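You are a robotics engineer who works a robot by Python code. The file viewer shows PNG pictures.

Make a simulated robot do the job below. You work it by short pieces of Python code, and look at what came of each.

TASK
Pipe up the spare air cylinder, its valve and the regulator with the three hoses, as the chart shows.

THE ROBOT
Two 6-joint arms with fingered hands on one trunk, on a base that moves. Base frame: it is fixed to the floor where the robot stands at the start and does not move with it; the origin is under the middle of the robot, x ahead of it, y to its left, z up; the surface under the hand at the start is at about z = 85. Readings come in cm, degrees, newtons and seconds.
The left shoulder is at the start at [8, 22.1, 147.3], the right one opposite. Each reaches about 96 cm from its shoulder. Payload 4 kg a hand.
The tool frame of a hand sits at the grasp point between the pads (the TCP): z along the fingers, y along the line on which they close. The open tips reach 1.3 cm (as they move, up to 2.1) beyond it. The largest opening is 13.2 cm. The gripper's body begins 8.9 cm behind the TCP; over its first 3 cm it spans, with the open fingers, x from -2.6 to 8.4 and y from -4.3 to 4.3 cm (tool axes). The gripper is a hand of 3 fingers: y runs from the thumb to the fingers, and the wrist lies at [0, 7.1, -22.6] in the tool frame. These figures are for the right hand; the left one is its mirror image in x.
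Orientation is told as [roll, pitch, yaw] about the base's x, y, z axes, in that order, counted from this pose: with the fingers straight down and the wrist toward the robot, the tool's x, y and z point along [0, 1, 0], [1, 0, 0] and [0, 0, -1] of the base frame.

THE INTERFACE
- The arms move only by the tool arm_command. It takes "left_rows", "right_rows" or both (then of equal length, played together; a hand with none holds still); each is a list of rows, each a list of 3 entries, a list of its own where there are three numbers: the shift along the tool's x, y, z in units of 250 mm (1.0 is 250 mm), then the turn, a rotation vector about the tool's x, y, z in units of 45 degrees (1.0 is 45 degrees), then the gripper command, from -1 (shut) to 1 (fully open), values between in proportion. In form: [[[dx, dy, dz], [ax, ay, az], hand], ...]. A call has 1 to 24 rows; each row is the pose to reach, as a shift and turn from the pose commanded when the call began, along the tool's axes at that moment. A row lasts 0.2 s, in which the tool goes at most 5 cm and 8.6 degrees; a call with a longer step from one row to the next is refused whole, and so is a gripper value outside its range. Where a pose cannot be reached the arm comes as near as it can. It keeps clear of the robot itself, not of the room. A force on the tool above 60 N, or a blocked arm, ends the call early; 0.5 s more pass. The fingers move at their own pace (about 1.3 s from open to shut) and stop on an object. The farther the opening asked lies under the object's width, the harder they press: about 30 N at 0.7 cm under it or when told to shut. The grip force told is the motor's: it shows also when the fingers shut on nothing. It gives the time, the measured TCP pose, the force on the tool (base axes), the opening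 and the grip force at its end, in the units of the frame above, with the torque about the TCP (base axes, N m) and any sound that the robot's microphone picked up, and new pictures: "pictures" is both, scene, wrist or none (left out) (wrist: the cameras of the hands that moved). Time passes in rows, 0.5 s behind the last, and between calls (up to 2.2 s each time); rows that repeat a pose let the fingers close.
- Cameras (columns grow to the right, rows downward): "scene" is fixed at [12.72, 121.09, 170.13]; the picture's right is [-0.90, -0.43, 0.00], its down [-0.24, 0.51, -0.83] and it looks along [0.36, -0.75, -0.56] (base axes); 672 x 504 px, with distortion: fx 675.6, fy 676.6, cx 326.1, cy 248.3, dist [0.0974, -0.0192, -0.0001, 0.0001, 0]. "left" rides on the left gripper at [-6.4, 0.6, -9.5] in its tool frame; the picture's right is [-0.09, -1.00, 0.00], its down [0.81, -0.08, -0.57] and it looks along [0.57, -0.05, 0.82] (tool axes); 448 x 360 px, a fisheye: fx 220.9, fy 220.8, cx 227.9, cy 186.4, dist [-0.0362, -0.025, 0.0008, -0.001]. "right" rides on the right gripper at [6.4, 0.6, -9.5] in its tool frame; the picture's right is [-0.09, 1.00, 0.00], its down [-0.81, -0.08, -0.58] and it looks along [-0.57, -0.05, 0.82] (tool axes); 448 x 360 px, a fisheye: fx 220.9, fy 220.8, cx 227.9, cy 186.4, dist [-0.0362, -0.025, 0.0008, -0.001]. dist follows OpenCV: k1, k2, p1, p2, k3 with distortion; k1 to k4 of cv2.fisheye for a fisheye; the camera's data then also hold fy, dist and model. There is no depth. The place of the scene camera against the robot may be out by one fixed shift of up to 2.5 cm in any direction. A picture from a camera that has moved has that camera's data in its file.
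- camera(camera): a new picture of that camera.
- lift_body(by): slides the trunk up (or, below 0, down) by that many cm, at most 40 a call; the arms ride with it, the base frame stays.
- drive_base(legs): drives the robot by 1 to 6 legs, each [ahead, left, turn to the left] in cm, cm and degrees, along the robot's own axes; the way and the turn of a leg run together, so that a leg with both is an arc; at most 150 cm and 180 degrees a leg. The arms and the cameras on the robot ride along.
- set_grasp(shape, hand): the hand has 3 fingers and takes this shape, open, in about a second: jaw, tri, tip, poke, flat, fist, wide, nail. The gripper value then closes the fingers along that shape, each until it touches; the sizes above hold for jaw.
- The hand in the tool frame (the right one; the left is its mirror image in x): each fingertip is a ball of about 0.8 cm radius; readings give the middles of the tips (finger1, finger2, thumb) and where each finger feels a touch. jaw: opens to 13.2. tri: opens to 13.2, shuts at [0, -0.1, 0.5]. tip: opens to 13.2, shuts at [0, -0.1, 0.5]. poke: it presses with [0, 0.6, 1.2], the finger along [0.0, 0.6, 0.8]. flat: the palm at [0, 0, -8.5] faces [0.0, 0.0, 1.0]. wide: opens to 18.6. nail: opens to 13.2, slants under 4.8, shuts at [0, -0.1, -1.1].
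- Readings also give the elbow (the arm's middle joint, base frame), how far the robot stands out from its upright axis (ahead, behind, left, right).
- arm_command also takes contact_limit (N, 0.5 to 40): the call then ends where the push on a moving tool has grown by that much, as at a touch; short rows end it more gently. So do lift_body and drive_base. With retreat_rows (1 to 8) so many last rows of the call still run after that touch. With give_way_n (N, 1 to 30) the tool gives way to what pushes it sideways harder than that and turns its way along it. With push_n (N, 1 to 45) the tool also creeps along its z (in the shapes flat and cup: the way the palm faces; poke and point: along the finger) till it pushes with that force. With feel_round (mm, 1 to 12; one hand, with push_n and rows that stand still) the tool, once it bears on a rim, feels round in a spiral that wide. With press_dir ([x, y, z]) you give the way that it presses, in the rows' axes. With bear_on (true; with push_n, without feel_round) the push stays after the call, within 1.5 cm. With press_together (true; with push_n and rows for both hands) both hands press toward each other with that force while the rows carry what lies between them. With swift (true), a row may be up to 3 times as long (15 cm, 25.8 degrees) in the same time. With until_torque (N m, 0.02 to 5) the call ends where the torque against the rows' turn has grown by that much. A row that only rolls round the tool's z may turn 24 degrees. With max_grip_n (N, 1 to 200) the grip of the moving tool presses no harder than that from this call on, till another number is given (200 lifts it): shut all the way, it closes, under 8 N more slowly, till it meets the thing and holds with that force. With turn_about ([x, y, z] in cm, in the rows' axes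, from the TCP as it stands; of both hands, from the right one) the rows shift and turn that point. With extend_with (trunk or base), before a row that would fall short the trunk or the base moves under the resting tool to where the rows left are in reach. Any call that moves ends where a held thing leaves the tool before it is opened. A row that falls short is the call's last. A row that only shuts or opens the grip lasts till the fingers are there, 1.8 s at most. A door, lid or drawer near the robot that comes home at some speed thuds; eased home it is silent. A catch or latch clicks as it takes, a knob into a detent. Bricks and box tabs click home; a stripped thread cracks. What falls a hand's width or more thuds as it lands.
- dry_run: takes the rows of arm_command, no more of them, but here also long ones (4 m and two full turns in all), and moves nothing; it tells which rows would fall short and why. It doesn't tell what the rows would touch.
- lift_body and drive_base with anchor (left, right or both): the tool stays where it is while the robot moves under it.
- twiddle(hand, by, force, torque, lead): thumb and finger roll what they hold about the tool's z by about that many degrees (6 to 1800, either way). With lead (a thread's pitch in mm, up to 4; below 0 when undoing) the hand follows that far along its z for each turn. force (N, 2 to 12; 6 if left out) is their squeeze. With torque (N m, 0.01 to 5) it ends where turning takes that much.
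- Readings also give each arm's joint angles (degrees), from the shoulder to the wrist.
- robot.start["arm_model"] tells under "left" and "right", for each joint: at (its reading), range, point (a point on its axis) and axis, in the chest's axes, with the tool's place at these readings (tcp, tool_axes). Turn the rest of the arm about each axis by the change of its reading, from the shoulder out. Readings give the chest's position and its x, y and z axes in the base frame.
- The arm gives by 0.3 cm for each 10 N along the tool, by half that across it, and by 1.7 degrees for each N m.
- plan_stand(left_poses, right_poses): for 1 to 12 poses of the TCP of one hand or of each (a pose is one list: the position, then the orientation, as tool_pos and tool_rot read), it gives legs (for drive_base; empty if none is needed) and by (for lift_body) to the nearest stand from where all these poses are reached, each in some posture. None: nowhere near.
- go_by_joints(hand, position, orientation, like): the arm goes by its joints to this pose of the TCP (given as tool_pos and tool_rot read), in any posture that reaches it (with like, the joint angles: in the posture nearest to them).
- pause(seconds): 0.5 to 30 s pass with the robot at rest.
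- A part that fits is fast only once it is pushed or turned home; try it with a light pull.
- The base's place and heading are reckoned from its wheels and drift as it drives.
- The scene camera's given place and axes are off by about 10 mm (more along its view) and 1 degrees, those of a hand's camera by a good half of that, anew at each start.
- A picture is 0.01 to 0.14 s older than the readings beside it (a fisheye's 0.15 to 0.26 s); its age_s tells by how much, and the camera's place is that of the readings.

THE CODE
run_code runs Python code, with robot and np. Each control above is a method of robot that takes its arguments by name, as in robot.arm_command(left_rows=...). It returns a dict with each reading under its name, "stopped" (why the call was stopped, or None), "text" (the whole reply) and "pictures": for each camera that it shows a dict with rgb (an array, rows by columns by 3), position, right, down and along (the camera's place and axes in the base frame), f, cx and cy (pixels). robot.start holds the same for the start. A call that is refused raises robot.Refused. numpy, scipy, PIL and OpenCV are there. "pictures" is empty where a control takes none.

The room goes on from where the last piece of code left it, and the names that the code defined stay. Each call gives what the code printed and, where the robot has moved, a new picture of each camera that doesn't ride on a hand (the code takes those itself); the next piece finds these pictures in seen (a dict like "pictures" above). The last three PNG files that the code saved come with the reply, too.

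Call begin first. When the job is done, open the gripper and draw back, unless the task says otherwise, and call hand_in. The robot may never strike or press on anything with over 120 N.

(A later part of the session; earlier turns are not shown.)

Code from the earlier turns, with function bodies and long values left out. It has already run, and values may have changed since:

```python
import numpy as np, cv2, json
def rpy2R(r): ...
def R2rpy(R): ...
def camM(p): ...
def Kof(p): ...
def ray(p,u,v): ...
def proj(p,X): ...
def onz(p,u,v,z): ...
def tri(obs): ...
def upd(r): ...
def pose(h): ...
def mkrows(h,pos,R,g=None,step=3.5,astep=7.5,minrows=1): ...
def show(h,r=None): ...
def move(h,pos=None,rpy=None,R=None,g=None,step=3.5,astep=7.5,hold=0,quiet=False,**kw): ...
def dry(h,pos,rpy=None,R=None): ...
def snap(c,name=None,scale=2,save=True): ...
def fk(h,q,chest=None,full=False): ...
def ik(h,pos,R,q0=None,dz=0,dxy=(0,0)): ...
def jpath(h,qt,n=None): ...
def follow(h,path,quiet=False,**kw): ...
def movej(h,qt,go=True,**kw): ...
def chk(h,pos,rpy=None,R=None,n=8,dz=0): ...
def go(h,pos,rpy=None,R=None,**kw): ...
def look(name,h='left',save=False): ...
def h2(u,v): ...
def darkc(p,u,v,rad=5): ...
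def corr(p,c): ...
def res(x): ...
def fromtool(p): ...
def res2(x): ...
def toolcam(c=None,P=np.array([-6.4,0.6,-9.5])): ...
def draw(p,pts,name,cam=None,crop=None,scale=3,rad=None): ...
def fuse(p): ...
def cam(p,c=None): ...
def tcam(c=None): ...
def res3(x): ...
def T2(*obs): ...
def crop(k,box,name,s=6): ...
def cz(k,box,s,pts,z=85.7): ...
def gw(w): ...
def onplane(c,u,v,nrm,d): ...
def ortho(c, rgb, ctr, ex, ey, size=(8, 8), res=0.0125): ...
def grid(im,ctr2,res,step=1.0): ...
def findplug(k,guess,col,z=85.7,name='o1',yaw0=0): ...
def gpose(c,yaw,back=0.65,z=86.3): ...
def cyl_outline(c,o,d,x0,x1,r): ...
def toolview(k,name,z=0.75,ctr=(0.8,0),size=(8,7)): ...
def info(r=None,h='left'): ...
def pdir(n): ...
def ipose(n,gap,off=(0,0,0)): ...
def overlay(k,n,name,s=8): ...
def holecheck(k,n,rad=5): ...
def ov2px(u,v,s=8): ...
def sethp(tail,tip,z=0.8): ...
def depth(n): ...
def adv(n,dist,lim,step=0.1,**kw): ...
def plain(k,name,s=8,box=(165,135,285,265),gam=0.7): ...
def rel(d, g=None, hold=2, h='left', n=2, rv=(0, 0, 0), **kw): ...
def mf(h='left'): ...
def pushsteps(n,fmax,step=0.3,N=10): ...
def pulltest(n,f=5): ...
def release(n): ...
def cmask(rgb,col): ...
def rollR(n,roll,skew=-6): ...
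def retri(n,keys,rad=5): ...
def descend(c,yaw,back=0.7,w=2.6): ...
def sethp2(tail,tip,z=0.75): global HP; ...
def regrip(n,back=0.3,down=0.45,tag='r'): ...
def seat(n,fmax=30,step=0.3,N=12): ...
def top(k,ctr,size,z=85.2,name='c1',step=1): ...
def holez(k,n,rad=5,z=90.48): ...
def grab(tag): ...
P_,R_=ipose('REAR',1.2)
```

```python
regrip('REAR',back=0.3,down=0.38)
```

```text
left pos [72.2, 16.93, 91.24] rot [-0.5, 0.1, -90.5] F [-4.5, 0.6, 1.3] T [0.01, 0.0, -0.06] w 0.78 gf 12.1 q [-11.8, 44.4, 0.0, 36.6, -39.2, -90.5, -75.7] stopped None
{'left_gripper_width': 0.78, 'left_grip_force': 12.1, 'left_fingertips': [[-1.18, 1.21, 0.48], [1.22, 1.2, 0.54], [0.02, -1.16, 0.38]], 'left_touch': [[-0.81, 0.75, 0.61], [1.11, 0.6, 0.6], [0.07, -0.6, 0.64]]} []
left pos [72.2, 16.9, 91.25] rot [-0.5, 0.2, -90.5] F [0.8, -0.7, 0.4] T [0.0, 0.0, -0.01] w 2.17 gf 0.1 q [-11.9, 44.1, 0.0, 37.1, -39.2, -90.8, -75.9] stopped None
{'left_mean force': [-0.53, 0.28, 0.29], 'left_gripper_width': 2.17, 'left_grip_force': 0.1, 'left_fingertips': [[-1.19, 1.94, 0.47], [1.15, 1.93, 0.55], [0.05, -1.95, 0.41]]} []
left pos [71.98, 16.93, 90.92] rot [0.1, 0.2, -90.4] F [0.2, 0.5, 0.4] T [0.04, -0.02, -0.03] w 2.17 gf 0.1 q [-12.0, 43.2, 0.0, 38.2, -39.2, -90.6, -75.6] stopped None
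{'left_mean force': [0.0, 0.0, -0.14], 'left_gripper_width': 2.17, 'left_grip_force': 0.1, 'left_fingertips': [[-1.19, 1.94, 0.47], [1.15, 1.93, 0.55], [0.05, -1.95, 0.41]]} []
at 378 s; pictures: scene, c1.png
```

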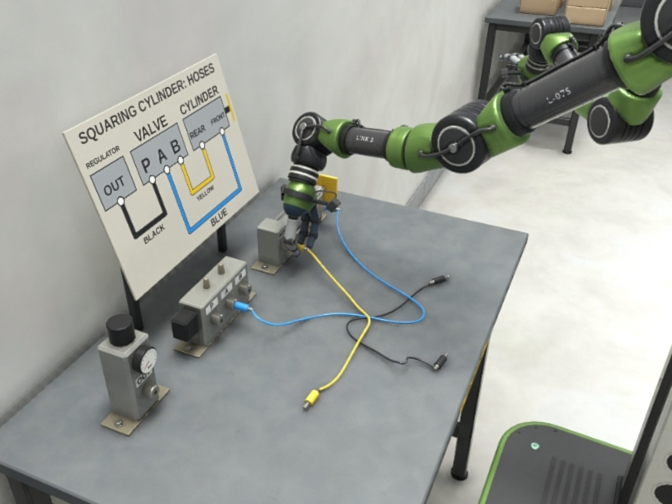

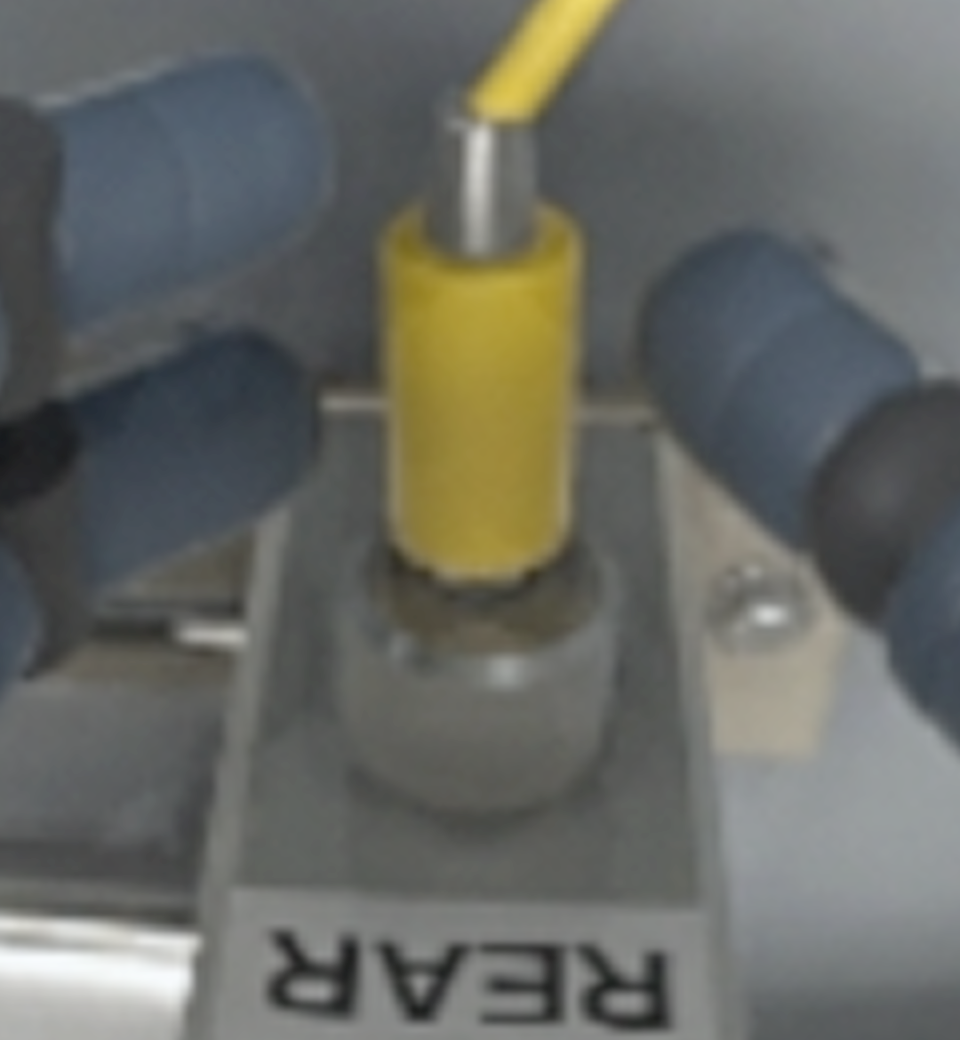

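```python
rel([0,0.05,0.0],rv=(0,0,-2.5))
rel([0,0,0],g=-1,hold=4,max_grip_n=40)
ok=seat('REAR'); print(ok); info()
look('j8'); plain('j8','c1')
if ok:
    print('pull',pulltest('REAR',4)); look('j9'); plain('j9','c2')
```

```text
left pos [71.93, 17.1, 91.02] rot [-0.3, 0.3, -92.7] F [-0.1, -0.2, 0.4] T [0.01, 0.02, 0.0] w 2.17 gf 0.0 q [-11.9, 42.5, 0.0, 39.5, -39.6, -89.8, -77.9] stopped None
{'left_mean force': [-0.25, 0.41, -0.24], 'left_gripper_width': 2.17, 'left_grip_force': 0.0, 'left_fingertips': [[-1.19, 1.94, 0.47], [1.15, 1.93, 0.55], [0.05, -1.95, 0.41]]} []
left pos [71.91, 17.15, 90.99] rot [-0.3, 0.3, -92.6] F [-1.6, 1.8, -0.1] T [0.0, 0.01, 0.07] w 0.89 gf 30.3 q [-11.9, 42.5, 0.0, 39.5, -39.6, -89.8, -77.9] stopped None
{'left_mean force': [-0.39, 0.46, -0.17], 'left_gripper_width': 0.89, 'left_grip_force': 30.3, 'left_fingertips': [[-1.22, 1.1, 0.58], [1.25, 1.2, 0.45], [0.0, -1.21, 0.24]], 'left_touch': [[-1.1, 0.53, 0.41], [1.05, 0.77, 0.46], [0.14, -0.51, 0.4]]} []
[71.95, 17.14, 91.0] [-0.5, 0.3, -92.7] F [-7.77  1.04 -0.19] T [0.01, 0.06, 0.04] gf 30.1 []
[72.12, 17.07, 90.86] [-0.5, 0.5, -92.7] F [-11.45   1.66   0.6 ] T [-0.01, 0.03, 0.01] gf 30.7 []
[72.51, 17.05, 90.86] [-0.4, 0.5, -92.7] F [-10.71   2.49   0.68] T [0.02, 0.02, 0.05] gf 30.0 ['heard: snap']
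[72.58, 17.25, 90.92] [-0.8, 0.4, -92.9] F [-15.62   1.85   1.3 ] T [0.02, 0.07, -0.02] gf 30.4 []
[72.62, 17.26, 90.89] [-1.0, 0.5, -92.8] F [-23.18   2.29   4.13] T [-0.05, 0.05, -0.07] gf 29.8 []
True
{'left_mean force': [-23.18, 2.29, 4.13], 'left_gripper_width': 0.9, 'left_grip_force': 29.8, 'left_fingertips': [[-1.22, 1.1, 0.58], [1.25, 1.2, 0.45], [0.05, -1.14, 0.29]], 'left_touch': [[-0.99, 0.69, 0.41], [1.02, 0.75, 0.37], [0.13, -0.59, 0.39]]} []
left pos [72.45, 17.16, 90.87] rot [0.0, 0.3, -92.7] F [3.5, 1.6, -0.4] T [0.01, 0.02, 0.01] w 0.9 gf 30.4 q [-11.8, 43.7, 0.0, 37.2, -39.7, -88.7, -77.2] stopped None
{'left_mean force': [0.78, 2.41, 0.11], 'left_gripper_width': 0.9, 'left_grip_force': 30.4, 'left_fingertips': [[-1.22, 1.1, 0.58], [1.25, 1.2, 0.45], [0.05, -1.14, 0.29]], 'left_touch': [[-1.12, 0.62, 0.34], [1.09, 0.7, 0.48], [0.12, -0.55, 0.39]]} []
left pos [72.43, 17.14, 90.9] rot [0.1, 0.3, -92.6] F [5.6, 3.6, -0.6] T [0.02, 0.04, 0.02] w 0.9 gf 29.7 q [-11.9, 43.4, 0.0, 38.0, -39.7, -89.0, -77.4] stopped None
{'left_mean force': [4.94, 2.82, 0.25], 'left_gripper_width': 0.9, 'left_grip_force': 29.7, 'left_fingertips': [[-1.22, 1.1, 0.58], [1.25, 1.2, 0.45], [-0.08, -1.22, 0.32]], 'left_touch': [[-1.08, 0.61, 0.36], [1.09, 0.64, 0.42], [0.05, -0.62, 0.35]]} []
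pull 5.04001752381905
at 390 s; pictures: scene, c1.png, c2.png
```

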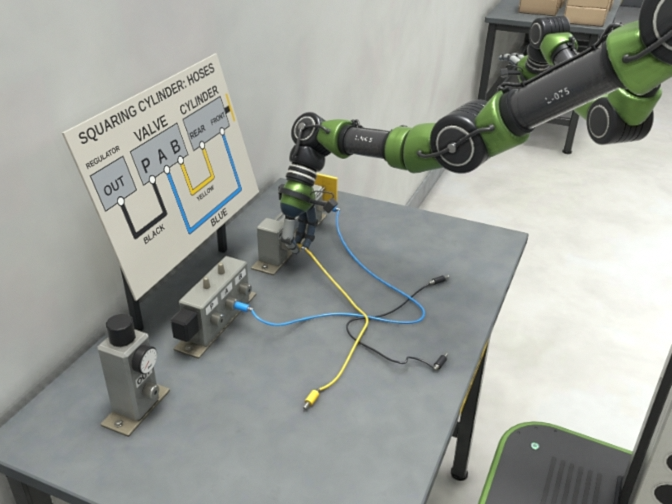

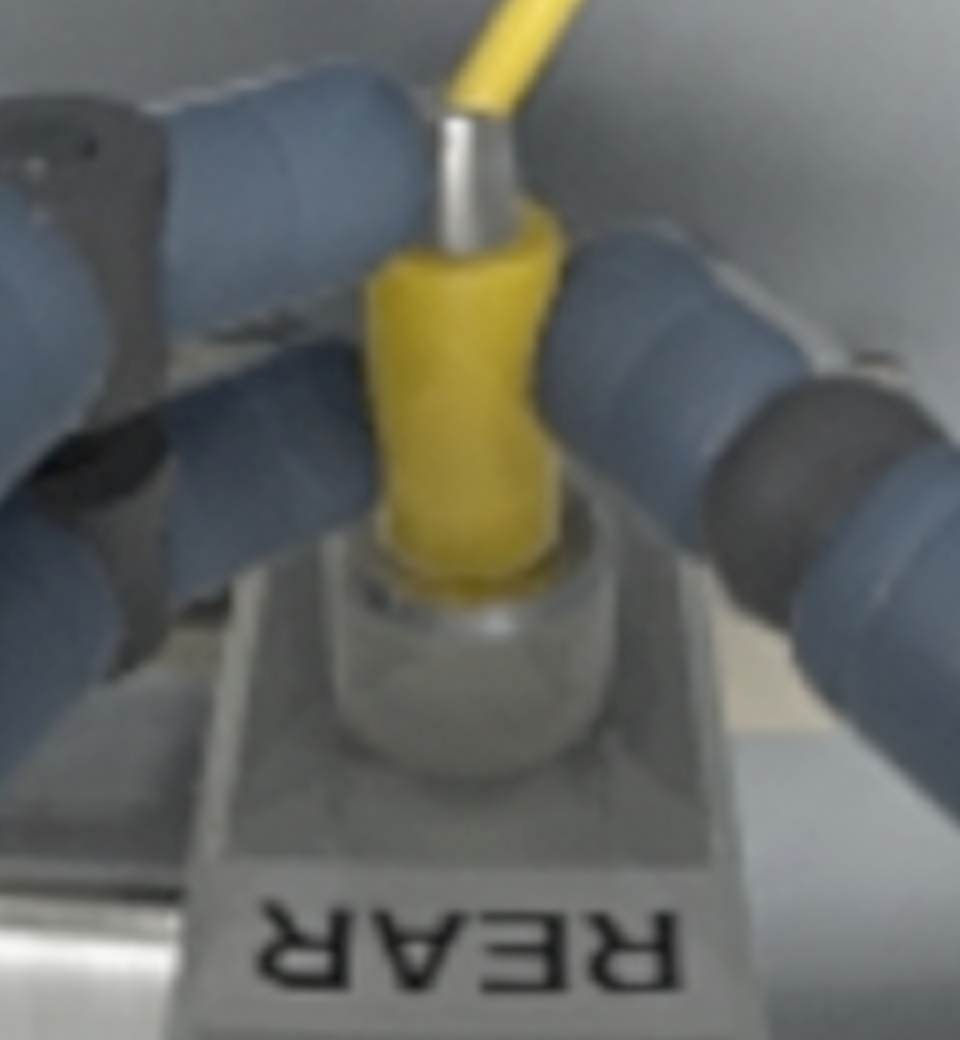

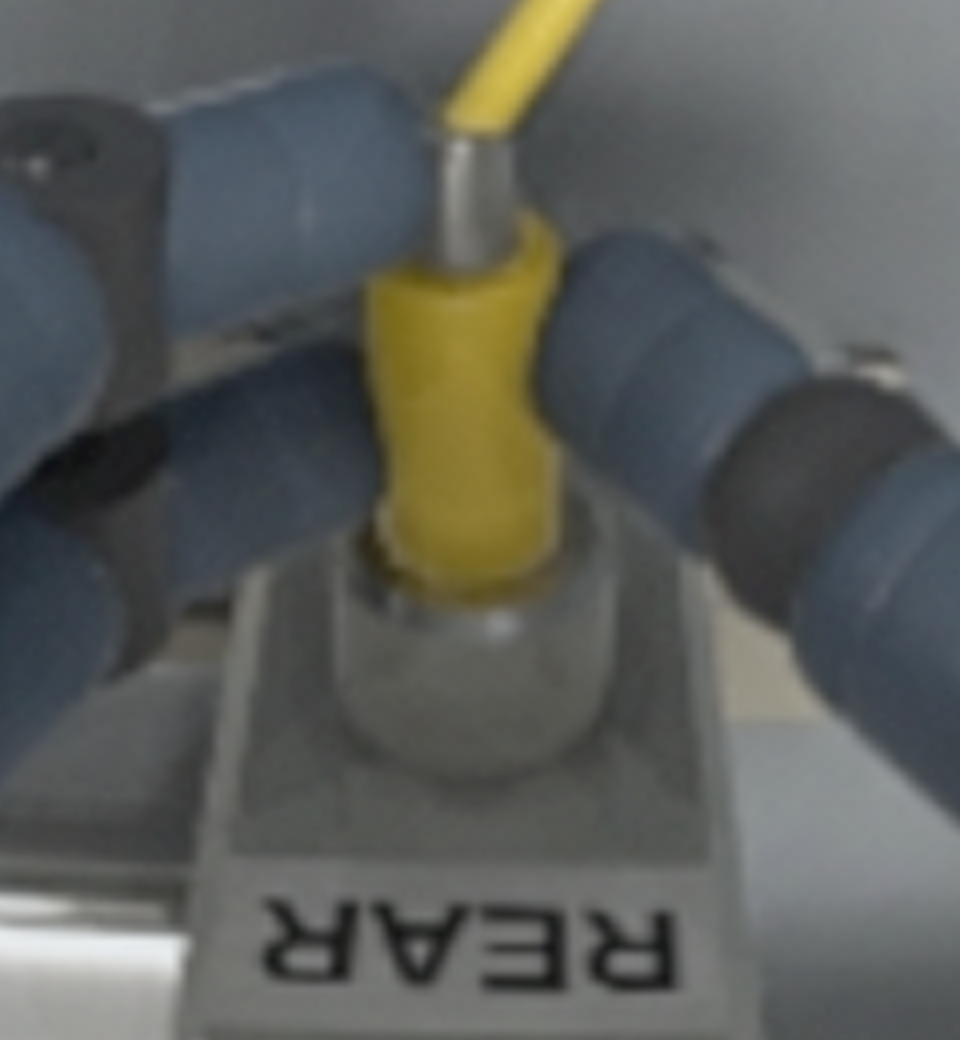

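```python
release('REAR')
go('left',[60,36,95],[0,0,-90],g=1)
go('left',[56,48,92],[0,0,-70]); look('l1',save=True)
c,yaw=findplug('l1',(52,50),'yellow',yaw0=80,name='o1')
for dxy,dz in [((0,0),0),((0,0),10),((-8,0),10),((0,-12),10),((-3,-12),5)]:
    out=[]
    for z in(86.4,91.5):
        q,e,m=ik('left',np.r_[c,z],rpy2R([0,0,yaw-90]),q0=[20,30,0,50,-20,-100,-30],dz=dz,dxy=dxy); out.append((q.round(0).tolist(),round(float(e),1),round(m)))
    print(dxy,dz,out)
```

```text
left pos [72.44, 17.14, 90.9] rot [-0.1, 0.2, -92.7] F [1.7, 2.2, 0.1] T [0.02, 0.05, 0.03] w 0.9 gf 30.5 q [-11.8, 44.0, 0.0, 36.8, -39.7, -88.7, -77.1] stopped None
{'left_gripper_width': 0.9, 'left_grip_force': 30.5, 'left_fingertips': [[-1.22, 1.1, 0.58], [1.25, 1.2, 0.45], [0.02, -1.07, 0.28]], 'left_touch': [[-1.07, 0.63, 0.42], [1.15, 0.76, 0.46], [0.03, -0.56, 0.34]]} []
left pos [72.39, 16.96, 91.01] rot [-0.2, 0.2, -92.8] F [0.1, 0.4, -0.3] T [-0.02, -0.04, 0.03] w 3.13 gf 0.0 q [-11.9, 43.9, 0.0, 36.8, -39.7, -88.7, -77.2] stopped None
{'left_mean force': [0.52, 0.76, -0.39], 'left_gripper_width': 3.13, 'left_grip_force': 0.0, 'left_fingertips': [[-1.21, 2.25, 0.47], [1.2, 2.29, 0.44], [-0.06, -2.45, 0.42]]} []
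left pos [68.58, 17.07, 95.18] rot [-0.2, 0.2, -92.8] F [0.0, -0.2, -0.3] T [0.01, -0.01, 0.03] w 3.13 gf 0.0 q [-12.6, 33.3, 0.0, 62.7, -40.4, -100.9, -86.4] stopped None
chk [60, 36, 95] None q [   8.   18.    0.   86.  -40.  -96. -105.] err 0.00 margin 15
left pos [60.01, 36.18, 94.95] rot [0.4, 0.1, -90.4] F [0.2, 1.1, -0.7] T [-0.02, 0.02, -0.02] w 13.12 gf 0.1 q [7.5, 17.1, 0.0, 87.7, -39.7, -95.9, -105.1] stopped None
chk [56, 48, 92] None q [ 22.  20.   0.  78. -40. -95. -96.] err 0.00 margin 19
left pos [55.82, 48.04, 91.83] rot [-0.2, 0.1, -69.7] F [-0.2, 0.4, -0.4] T [0.01, 0.01, -0.03] w 13.12 gf 0.0 q [21.6, 19.7, 0.0, 78.8, -40.3, -95.7, -96.6] stopped None
plug [52.35 50.36] 87.3 size 2.95 1.57
(0, 0) 0 [([29.0, 30.0, 0.0, 53.0, -23.0, -117.0, -36.0], 0.0, -2), ([29.0, 29.0, 0.0, 64.0, -25.0, -125.0, -41.0], 0.0, -10)]
(0, 0) 10 [([30.0, 43.0, 0.0, 12.0, -20.0, -88.0, -26.0], 1.1, 10), ([29.0, 35.0, 0.0, 36.0, -21.0, -105.0, -32.0], 0.0, 10)]
(-8, 0) 10 [([26.0, 45.0, 0.0, 12.0, -18.0, -84.0, -22.0], 4.9, 10), ([26.0, 49.0, 0.0, 12.0, -18.0, -91.0, -24.0], 2.8, 10)]
(0, -12) 10 [([40.0, 45.0, 0.0, 12.0, -26.0, -80.0, -32.0], 4.8, 10), ([39.0, 49.0, 0.0, 12.0, -25.0, -87.0, -35.0], 2.7, 10)]
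(-3, -12) 5 [([38.0, 49.0, 0.0, 12.0, -25.0, -86.0, -33.0], 4.0, 10), ([38.0, 53.0, 0.0, 12.0, -25.0, -93.0, -35.0], 2.1, 10)]
at 399 s; pictures: scene, l1.png, o1.png
```

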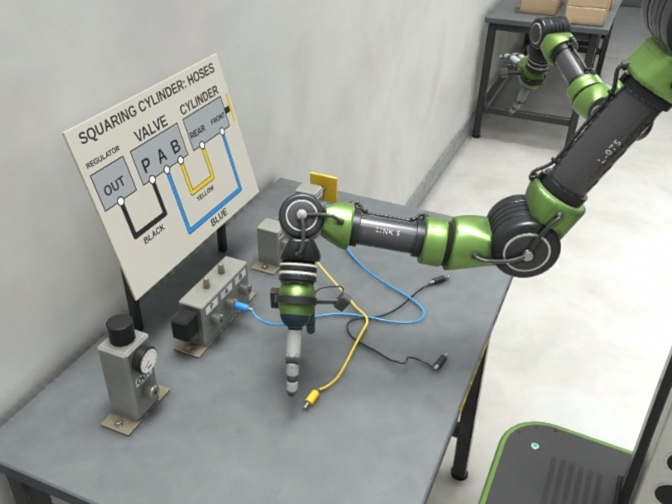

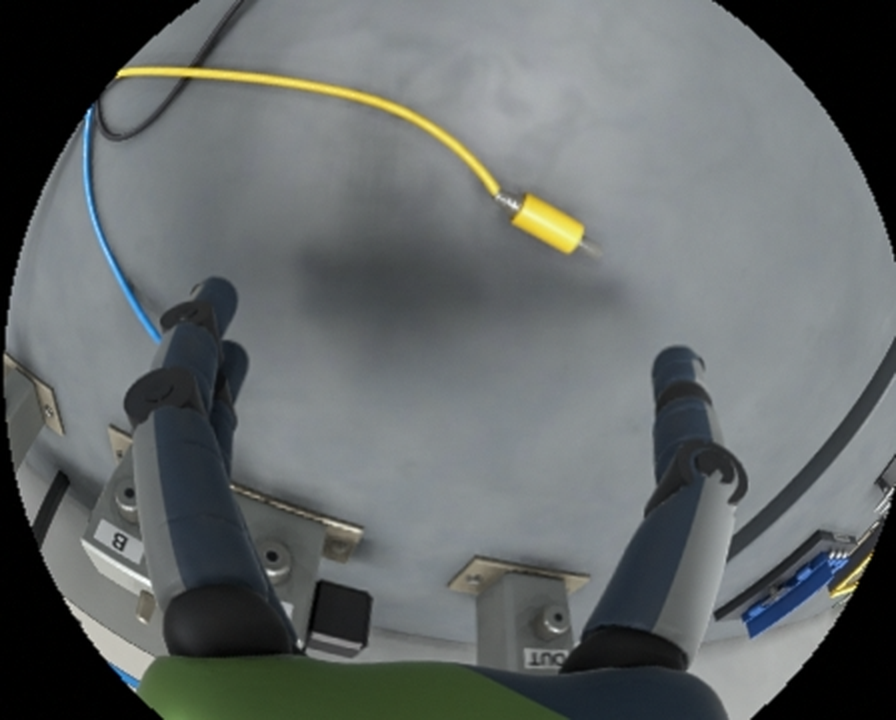

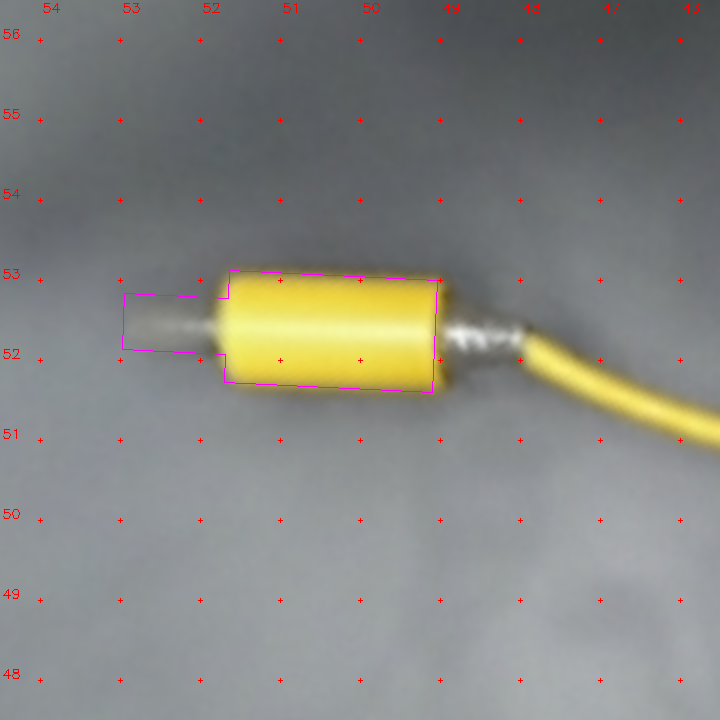

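```python
c=np.array([52.35,50.3]); yaw=87.3
for z in(86.2,89,91.5):
    q,e,m=ik('left',np.r_[c,z],rpy2R([0,0,yaw-90]),q0=[20,30,0,50,-20,-100,-30],dz=6); print(z,q.round(0),round(e,2),round(m))
r=upd(robot.lift_body(by=6)); print(r['chest position'])
go('left',[53,50,90],[0,0,-50],g=gw(4))
P_,R_=gpose(c,yaw,z=88.6); go('left',P_,R=R_)
descend(c,yaw,back=0.35,w=2.6)
look('l2'); toolview('l2','v0')
```

```text
86.2 [  29.   37.    0.   29.  -20. -101.  -30.] 0.0 14
89 [  29.   33.    0.   42.  -21. -109.  -33.] 0.0 6
91.5 [  29.   31.    0.   50.  -22. -115.  -35.] 0.0 0
[3.47, 0.59, 153.24]
chk [53, 50, 90] None q [ 25.  23.   0.  61. -39. -94. -74.] err 0.00 margin 20
left pos [53.05, 50.1, 90.14] rot [0.1, 0.1, -49.9] F [0.1, -0.2, 0.4] T [0.02, -0.01, -0.02] w 6.26 gf 0.0 q [25.5, 21.6, 0.0, 62.9, -38.6, -94.9, -75.2] stopped None
chk [52.37 49.65 88.6 ] None q [  29.   32.    0.   42.  -21. -109.  -32.] err 0.00 margin 6
left pos [52.24, 49.65, 88.43] rot [-0.2, 0.2, -3.1] F [0.9, 0.2, -0.2] T [0.02, -0.01, -0.01] w 4.12 gf 0.1 q [29.1, 30.8, 0.0, 45.5, -21.4, -110.4, -33.7] stopped None
left pos [52.36, 49.84, 87.74] rot [-0.1, -0.2, -2.2] F [0.0, 0.3, -0.4] T [0.01, -0.02, -0.01] w 2.57 gf 0.0 q [29.3, 31.9, 0.0, 42.3, -20.6, -108.3, -32.1] stopped None
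left pos [52.37, 50.07, 86.38] rot [0.0, -0.1, -2.8] F [0.0, -0.3, -0.2] T [0.0, -0.01, -0.02] w 2.61 gf 0.0 q [29.4, 34.1, 0.0, 36.2, -20.5, -104.5, -31.2] stopped stopped in row 12 (left hand): the force on the tool changed by as much as was asked; the commanded pose now lies on the row's line, as far along as the tool got
{'left_gripper_width': 2.61, 'left_grip_force': 0.0, 'left_fingertips': [[-1.17, 2.02, 0.53], [1.21, 2.09, 0.49], [-0.05, -2.17, 0.42]]} ["stopped in row 12 (left hand): the force on the tool changed by as much as was asked; the commanded pose now lies on the row's line, as far along as the tool got"]
at 409 s; pictures: scene, v0.png
```

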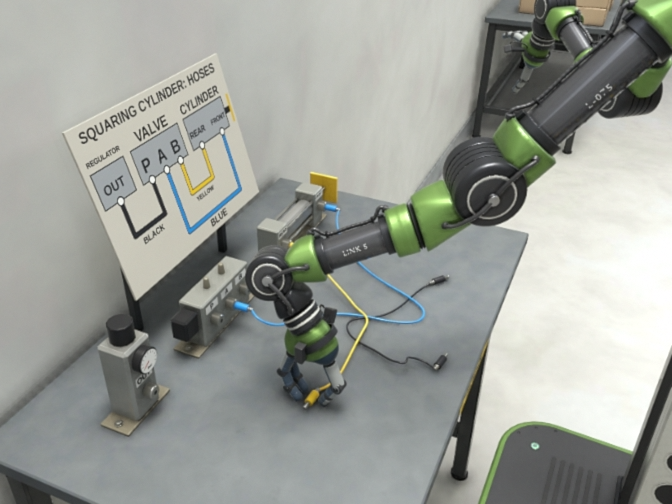

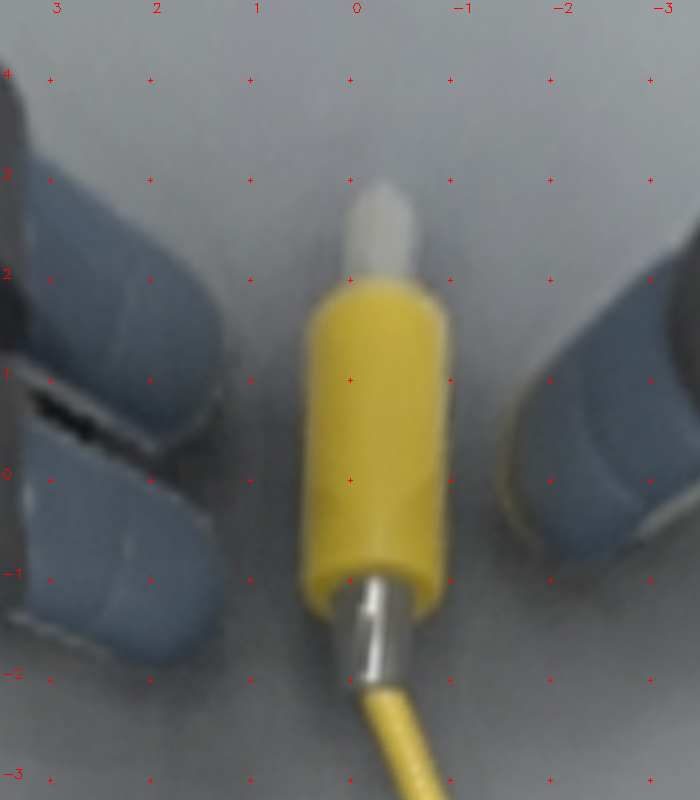

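```python
p,R=pose('left'); rel(R@[-0.2,-0.2,0],hold=1)
rel([0,0,-0.06],g=-1,hold=5,max_grip_n=12)
look('l3a'); plain('l3a','c1')
p,R=pose('left'); move('left',p+[0,0,2],step=0.5,quiet=True)
go('left',[55,47,91],[0,0,-50],step=1.5,astep=4)
go('left',[57,44,93],[0,0,-90],step=1.5,astep=4)
r=upd(robot.lift_body(by=-6,anchor='left')); print(r['chest position']); info()
look('l3b'); plain('l3b','c2')
```

```text
left pos [52.31, 49.84, 86.46] rot [0.0, -0.1, -2.8] F [0.4, 0.2, -0.2] T [-0.02, -0.03, 0.03] w 2.61 gf 0.1 q [29.3, 33.0, 0.0, 38.1, -20.6, -105.2, -31.4] stopped None
{'left_gripper_width': 2.61, 'left_grip_force': 0.1, 'left_fingertips': [[-1.17, 2.02, 0.53], [1.23, 2.09, 0.58], [-0.05, -2.17, 0.42]]} []
left pos [52.35, 49.8, 86.42] rot [0.0, -0.1, -2.8] F [0.9, -0.2, 2.4] T [0.03, 0.01, -0.01] w 0.93 gf 11.9 q [29.2, 33.1, 0.0, 37.8, -20.6, -105.1, -31.3] stopped None
{'left_mean force': [0.6, -0.48, 2.45], 'left_gripper_width': 0.93, 'left_grip_force': 11.9, 'left_fingertips': [[-1.17, 1.06, 0.55], [1.2, 1.07, 0.49], [-0.02, -1.32, 0.21]], 'left_touch': [[-0.73, 0.7, 0.6], [1.15, 0.61, 0.78], [0.06, -0.64, 0.55]]} []
chk [55, 47, 91] None q [ 21.  23.   0.  62. -38. -98. -72.] err 0.00 margin 7
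left pos [54.97, 46.89, 91.01] rot [0.0, -0.1, -50.2] F [-0.1, -0.1, -0.5] T [-0.01, 0.0, 0.02] w 0.98 gf 8.4 q [21.4, 22.2, 0.0, 63.9, -38.1, -98.5, -73.1] stopped None
chk [57, 44, 93] None q [  17.   16.    0.   76.  -38.  -81. -105.] err 0.00 margin 19
left pos [56.9, 44.12, 93.17] rot [0.0, 0.1, -89.9] F [0.3, -0.3, 0.4] T [-0.01, 0.0, 0.0] w 0.98 gf 8.4 q [17.4, 15.0, 0.0, 77.6, -38.4, -80.8, -105.0] stopped None
[3.58, 0.44, 147.44]
{'left_gripper_width': 0.98, 'left_grip_force': 8.8, 'left_fingertips': [[-1.19, 1.19, 0.49], [1.2, 1.07, 0.49], [-0.02, -1.32, 0.21]], 'left_touch': [[-0.76, 0.7, 0.63], [1.1, 0.5, 0.73], [0.14, -0.74, 0.55]]} []
at 421 s; pictures: scene, c1.png, c2.png
```

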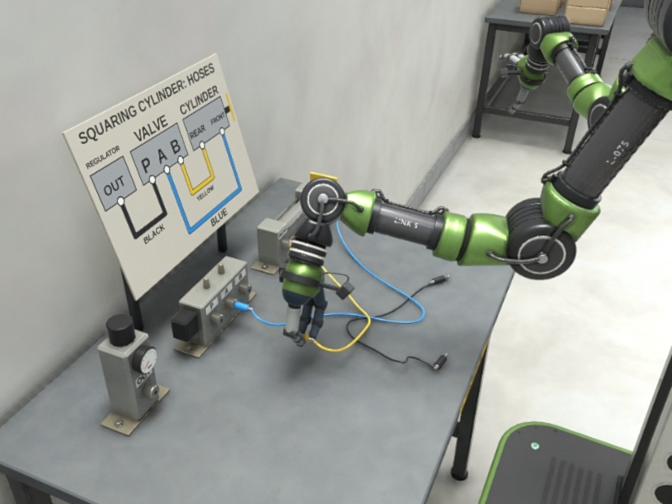

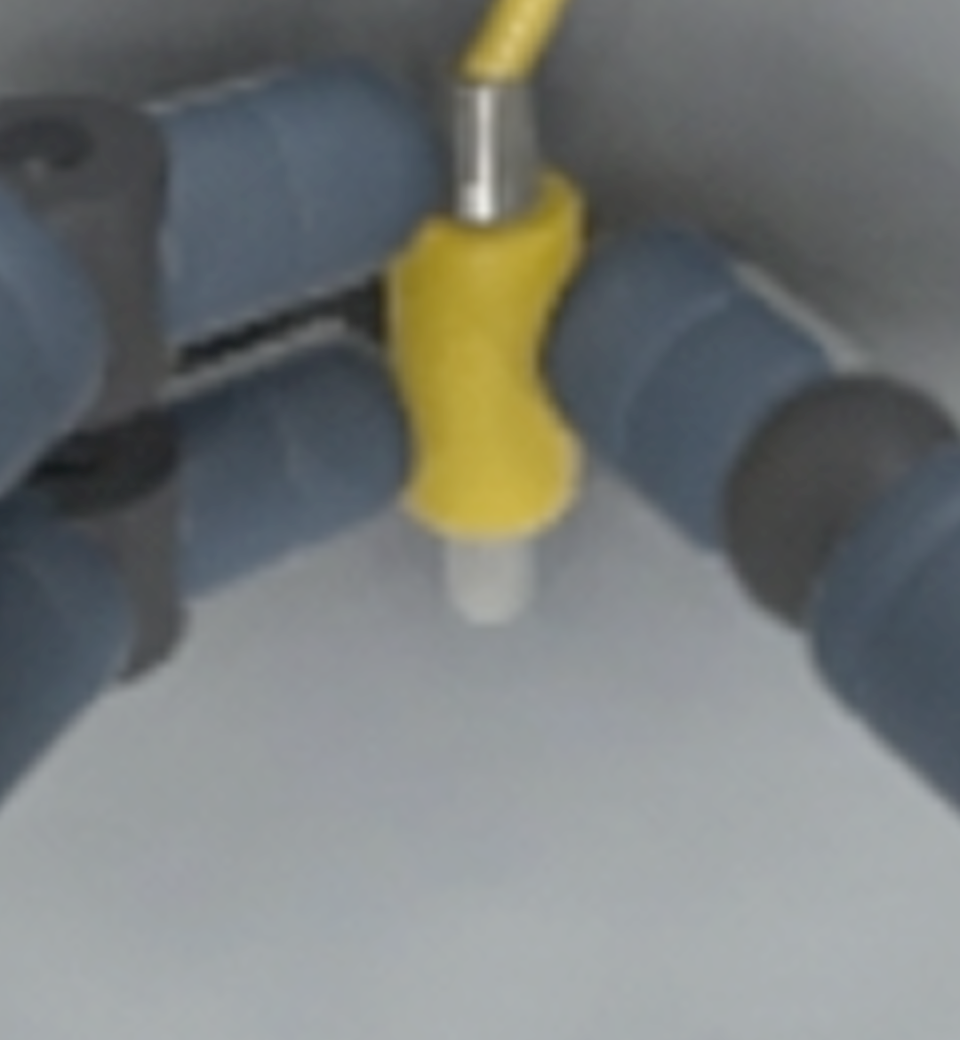

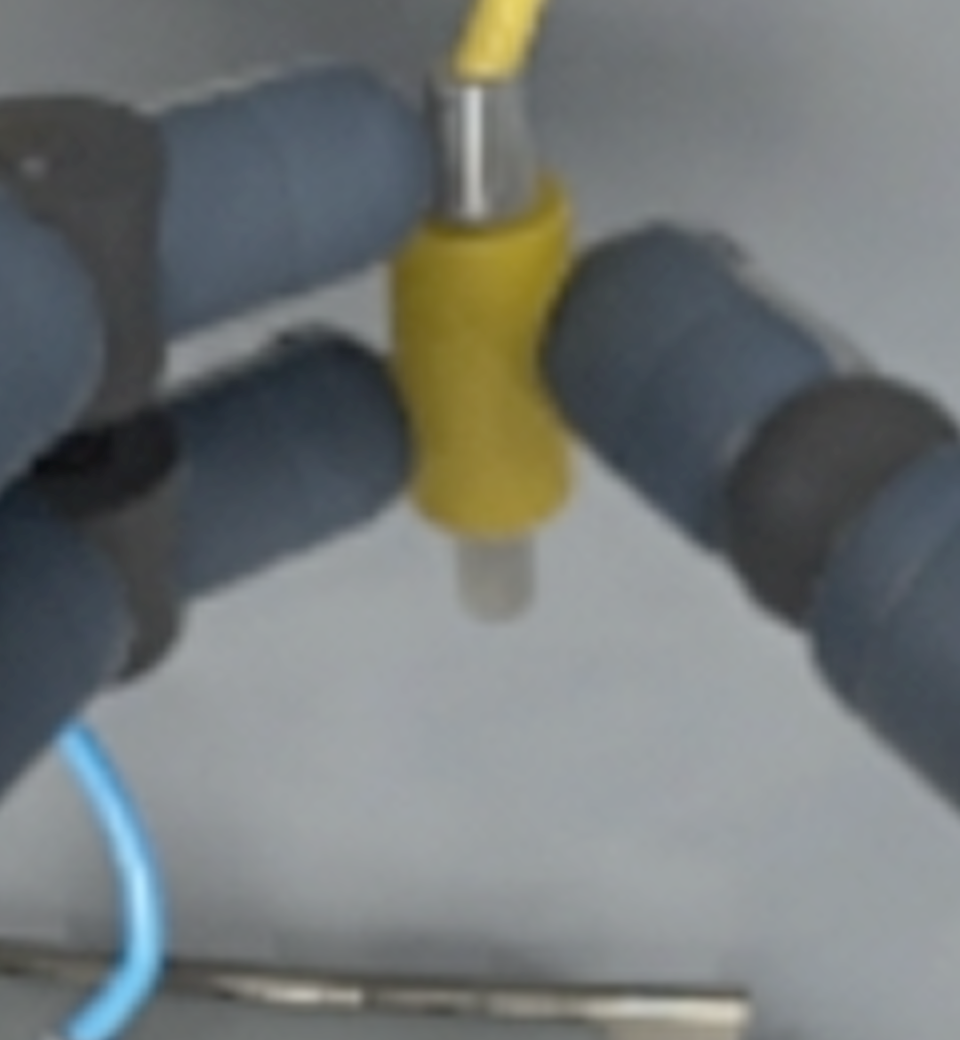

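```python
sethp2((482,80),(496,622))
P_,R_=ipose('B',1.2)
go('left',P_+[-2.5,0,2],R=R_,step=2)
go('left',P_,R=R_,step=0.8)
look('l4',save=True); overlay('l4','B','v1'); holecheck('l4','B',4); info()
```

```text
tail [-1.79  0.    0.75] tip [ 3.21 -0.54  0.75] len 5.04 skew -6.2
chk [66.92 34.56 93.29] None q [   5.   28.    0.   67.  -39.  -88. -101.] err 0.00 margin 26
left pos [66.88, 34.49, 93.42] rot [0.3, 0.2, -95.0] F [0.2, -0.9, -0.4] T [-0.01, 0.02, 0.04] w 0.98 gf 8.3 q [5.0, 27.2, 0.0, 69.5, -39.5, -88.5, -101.7] stopped None
chk [69.42 34.56 91.29] None q [  5.  33.   0.  55. -40. -83. -97.] err 0.00 margin 28
left pos [69.44, 34.61, 91.06] rot [-0.5, 0.0, -95.0] F [1.2, -0.3, -0.2] T [0.01, 0.02, -0.05] w 0.98 gf 8.2 q [4.9, 32.7, 0.0, 56.7, -39.6, -83.4, -97.6] stopped None
hole px [225.  226.6] pred [226.1 227.6] hole [73.87 34.76 90.44] gap 1.25 hole - axis [ 0.   -0.14  0.16] dir [ 1.    0.02 -0.01]
{'left_mean force': [-0.48, 0.24, -0.25], 'left_gripper_width': 0.98, 'left_grip_force': 7.9, 'left_fingertips': [[-1.19, 1.19, 0.49], [1.2, 1.07, 0.49], [-0.02, -1.32, 0.21]], 'left_touch': [[-0.83, 0.71, 0.58], [1.15, 0.56, 0.6], [0.13, -0.69, 0.63]]} []
at 425 s; pictures: scene, l4.png, v1.png
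```

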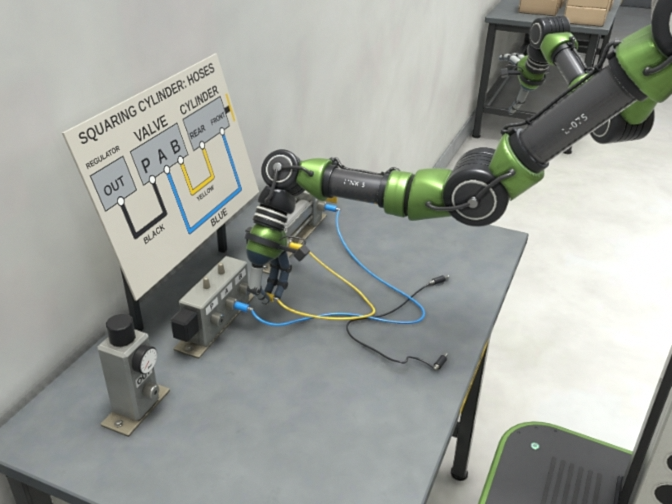

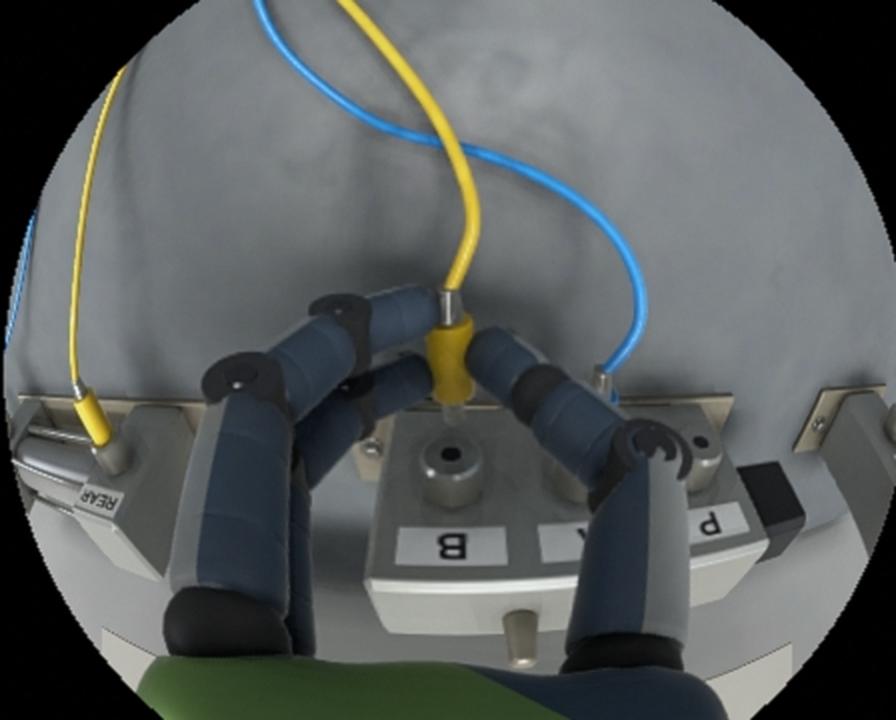

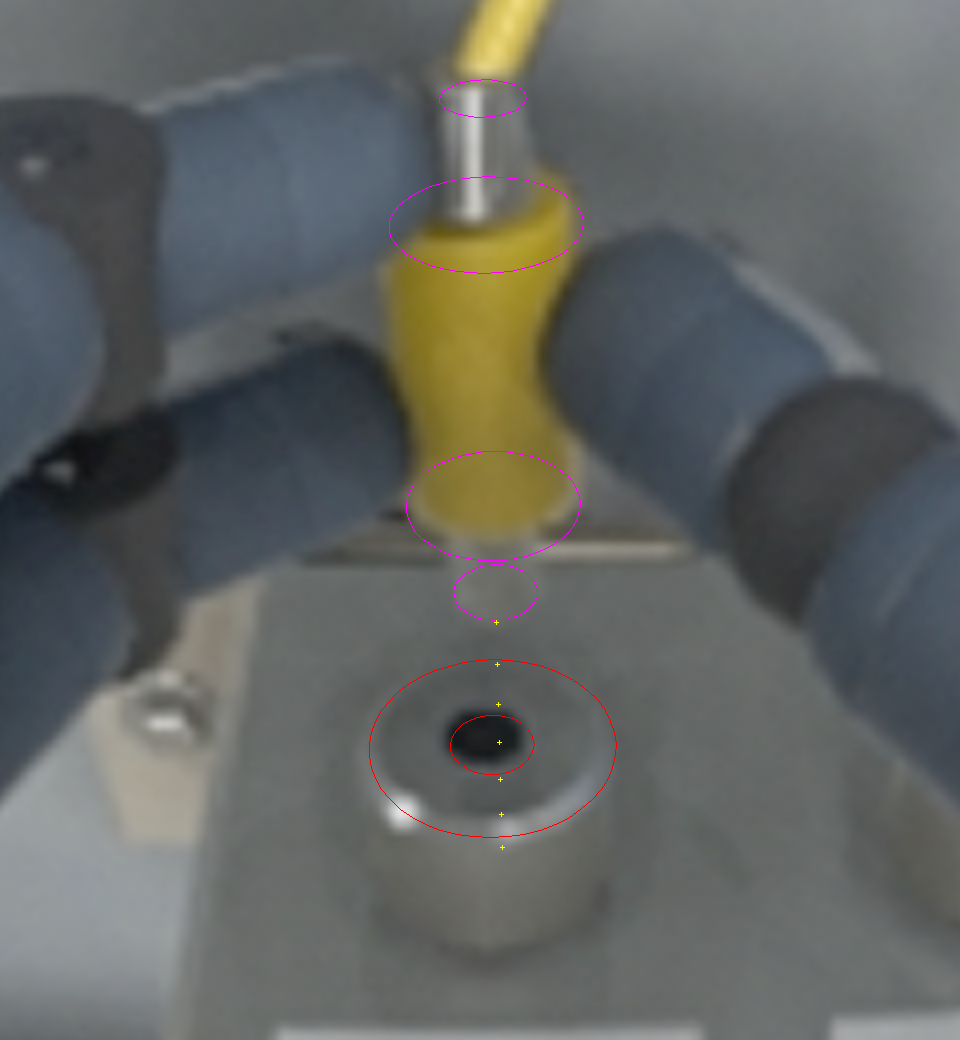

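```python
rel([0.35,-0.13,0.17],rv=(0,-0.3,0))
look('l5'); overlay('l5','B','v0'); e,g=holecheck('l5','B',4)
if np.linalg.norm(e)>0.08: rel(e*0.7)
adv('B',2.0,4)
look('l6'); overlay('l6','B','v1')
```

```text
left pos [69.68, 34.5, 91.37] rot [-0.4, 0.0, -95.0] F [-0.2, 0.1, -0.7] T [0.02, 0.01, 0.0] w 0.88 gf 8.6 q [4.7, 33.3, 0.0, 56.0, -39.6, -83.4, -97.2] stopped None
{'left_mean force': [-0.08, 0.23, -0.07], 'left_gripper_width': 0.88, 'left_grip_force': 8.6, 'left_fingertips': [[-1.25, 1.06, 0.54], [1.2, 1.07, 0.49], [-0.02, -1.34, 0.42]], 'left_touch': [[-0.8, 0.67, 0.63], [1.17, 0.45, 0.63], [0.16, -0.86, 0.61]]} []
hole px [227.  222.4] pred [227.9 222.5] hole [73.87 34.78 90.53] gap 0.99 hole - axis [-0.    0.01 -0.  ] dir [ 1.    0.02 -0.01]
left pos [71.38, 34.55, 91.27] rot [-0.4, 0.0, -95.0] F [-1.1, 0.8, -0.1] T [0.03, 0.02, 0.03] w 1.0 gf 11.8 q [4.6, 37.1, 0.0, 49.4, -39.9, -81.4, -95.4] stopped stopped in row 20 (left hand): the force on the tool changed by as much as was asked; the commanded pose now lies on the row's line, as far along as the tool got
{'left_gripper_width': 1.0, 'left_grip_force': 11.8, 'left_fingertips': [[-1.25, 1.06, 0.54], [1.2, 1.07, 0.49], [-0.01, -1.33, 0.3]], 'left_touch': [[-0.85, 0.73, 0.61], [1.14, 0.53, 0.57], [0.13, -0.74, 0.57]]} ["stopped in row 20 (left hand): the force on the tool changed by as much as was asked; the commanded pose now lies on the row's line, as far along as the tool got"]
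depth 0.76 off [ 0.   -0.05 -0.04]
at 432 s; pictures: scene, v0.png, v1.png
```

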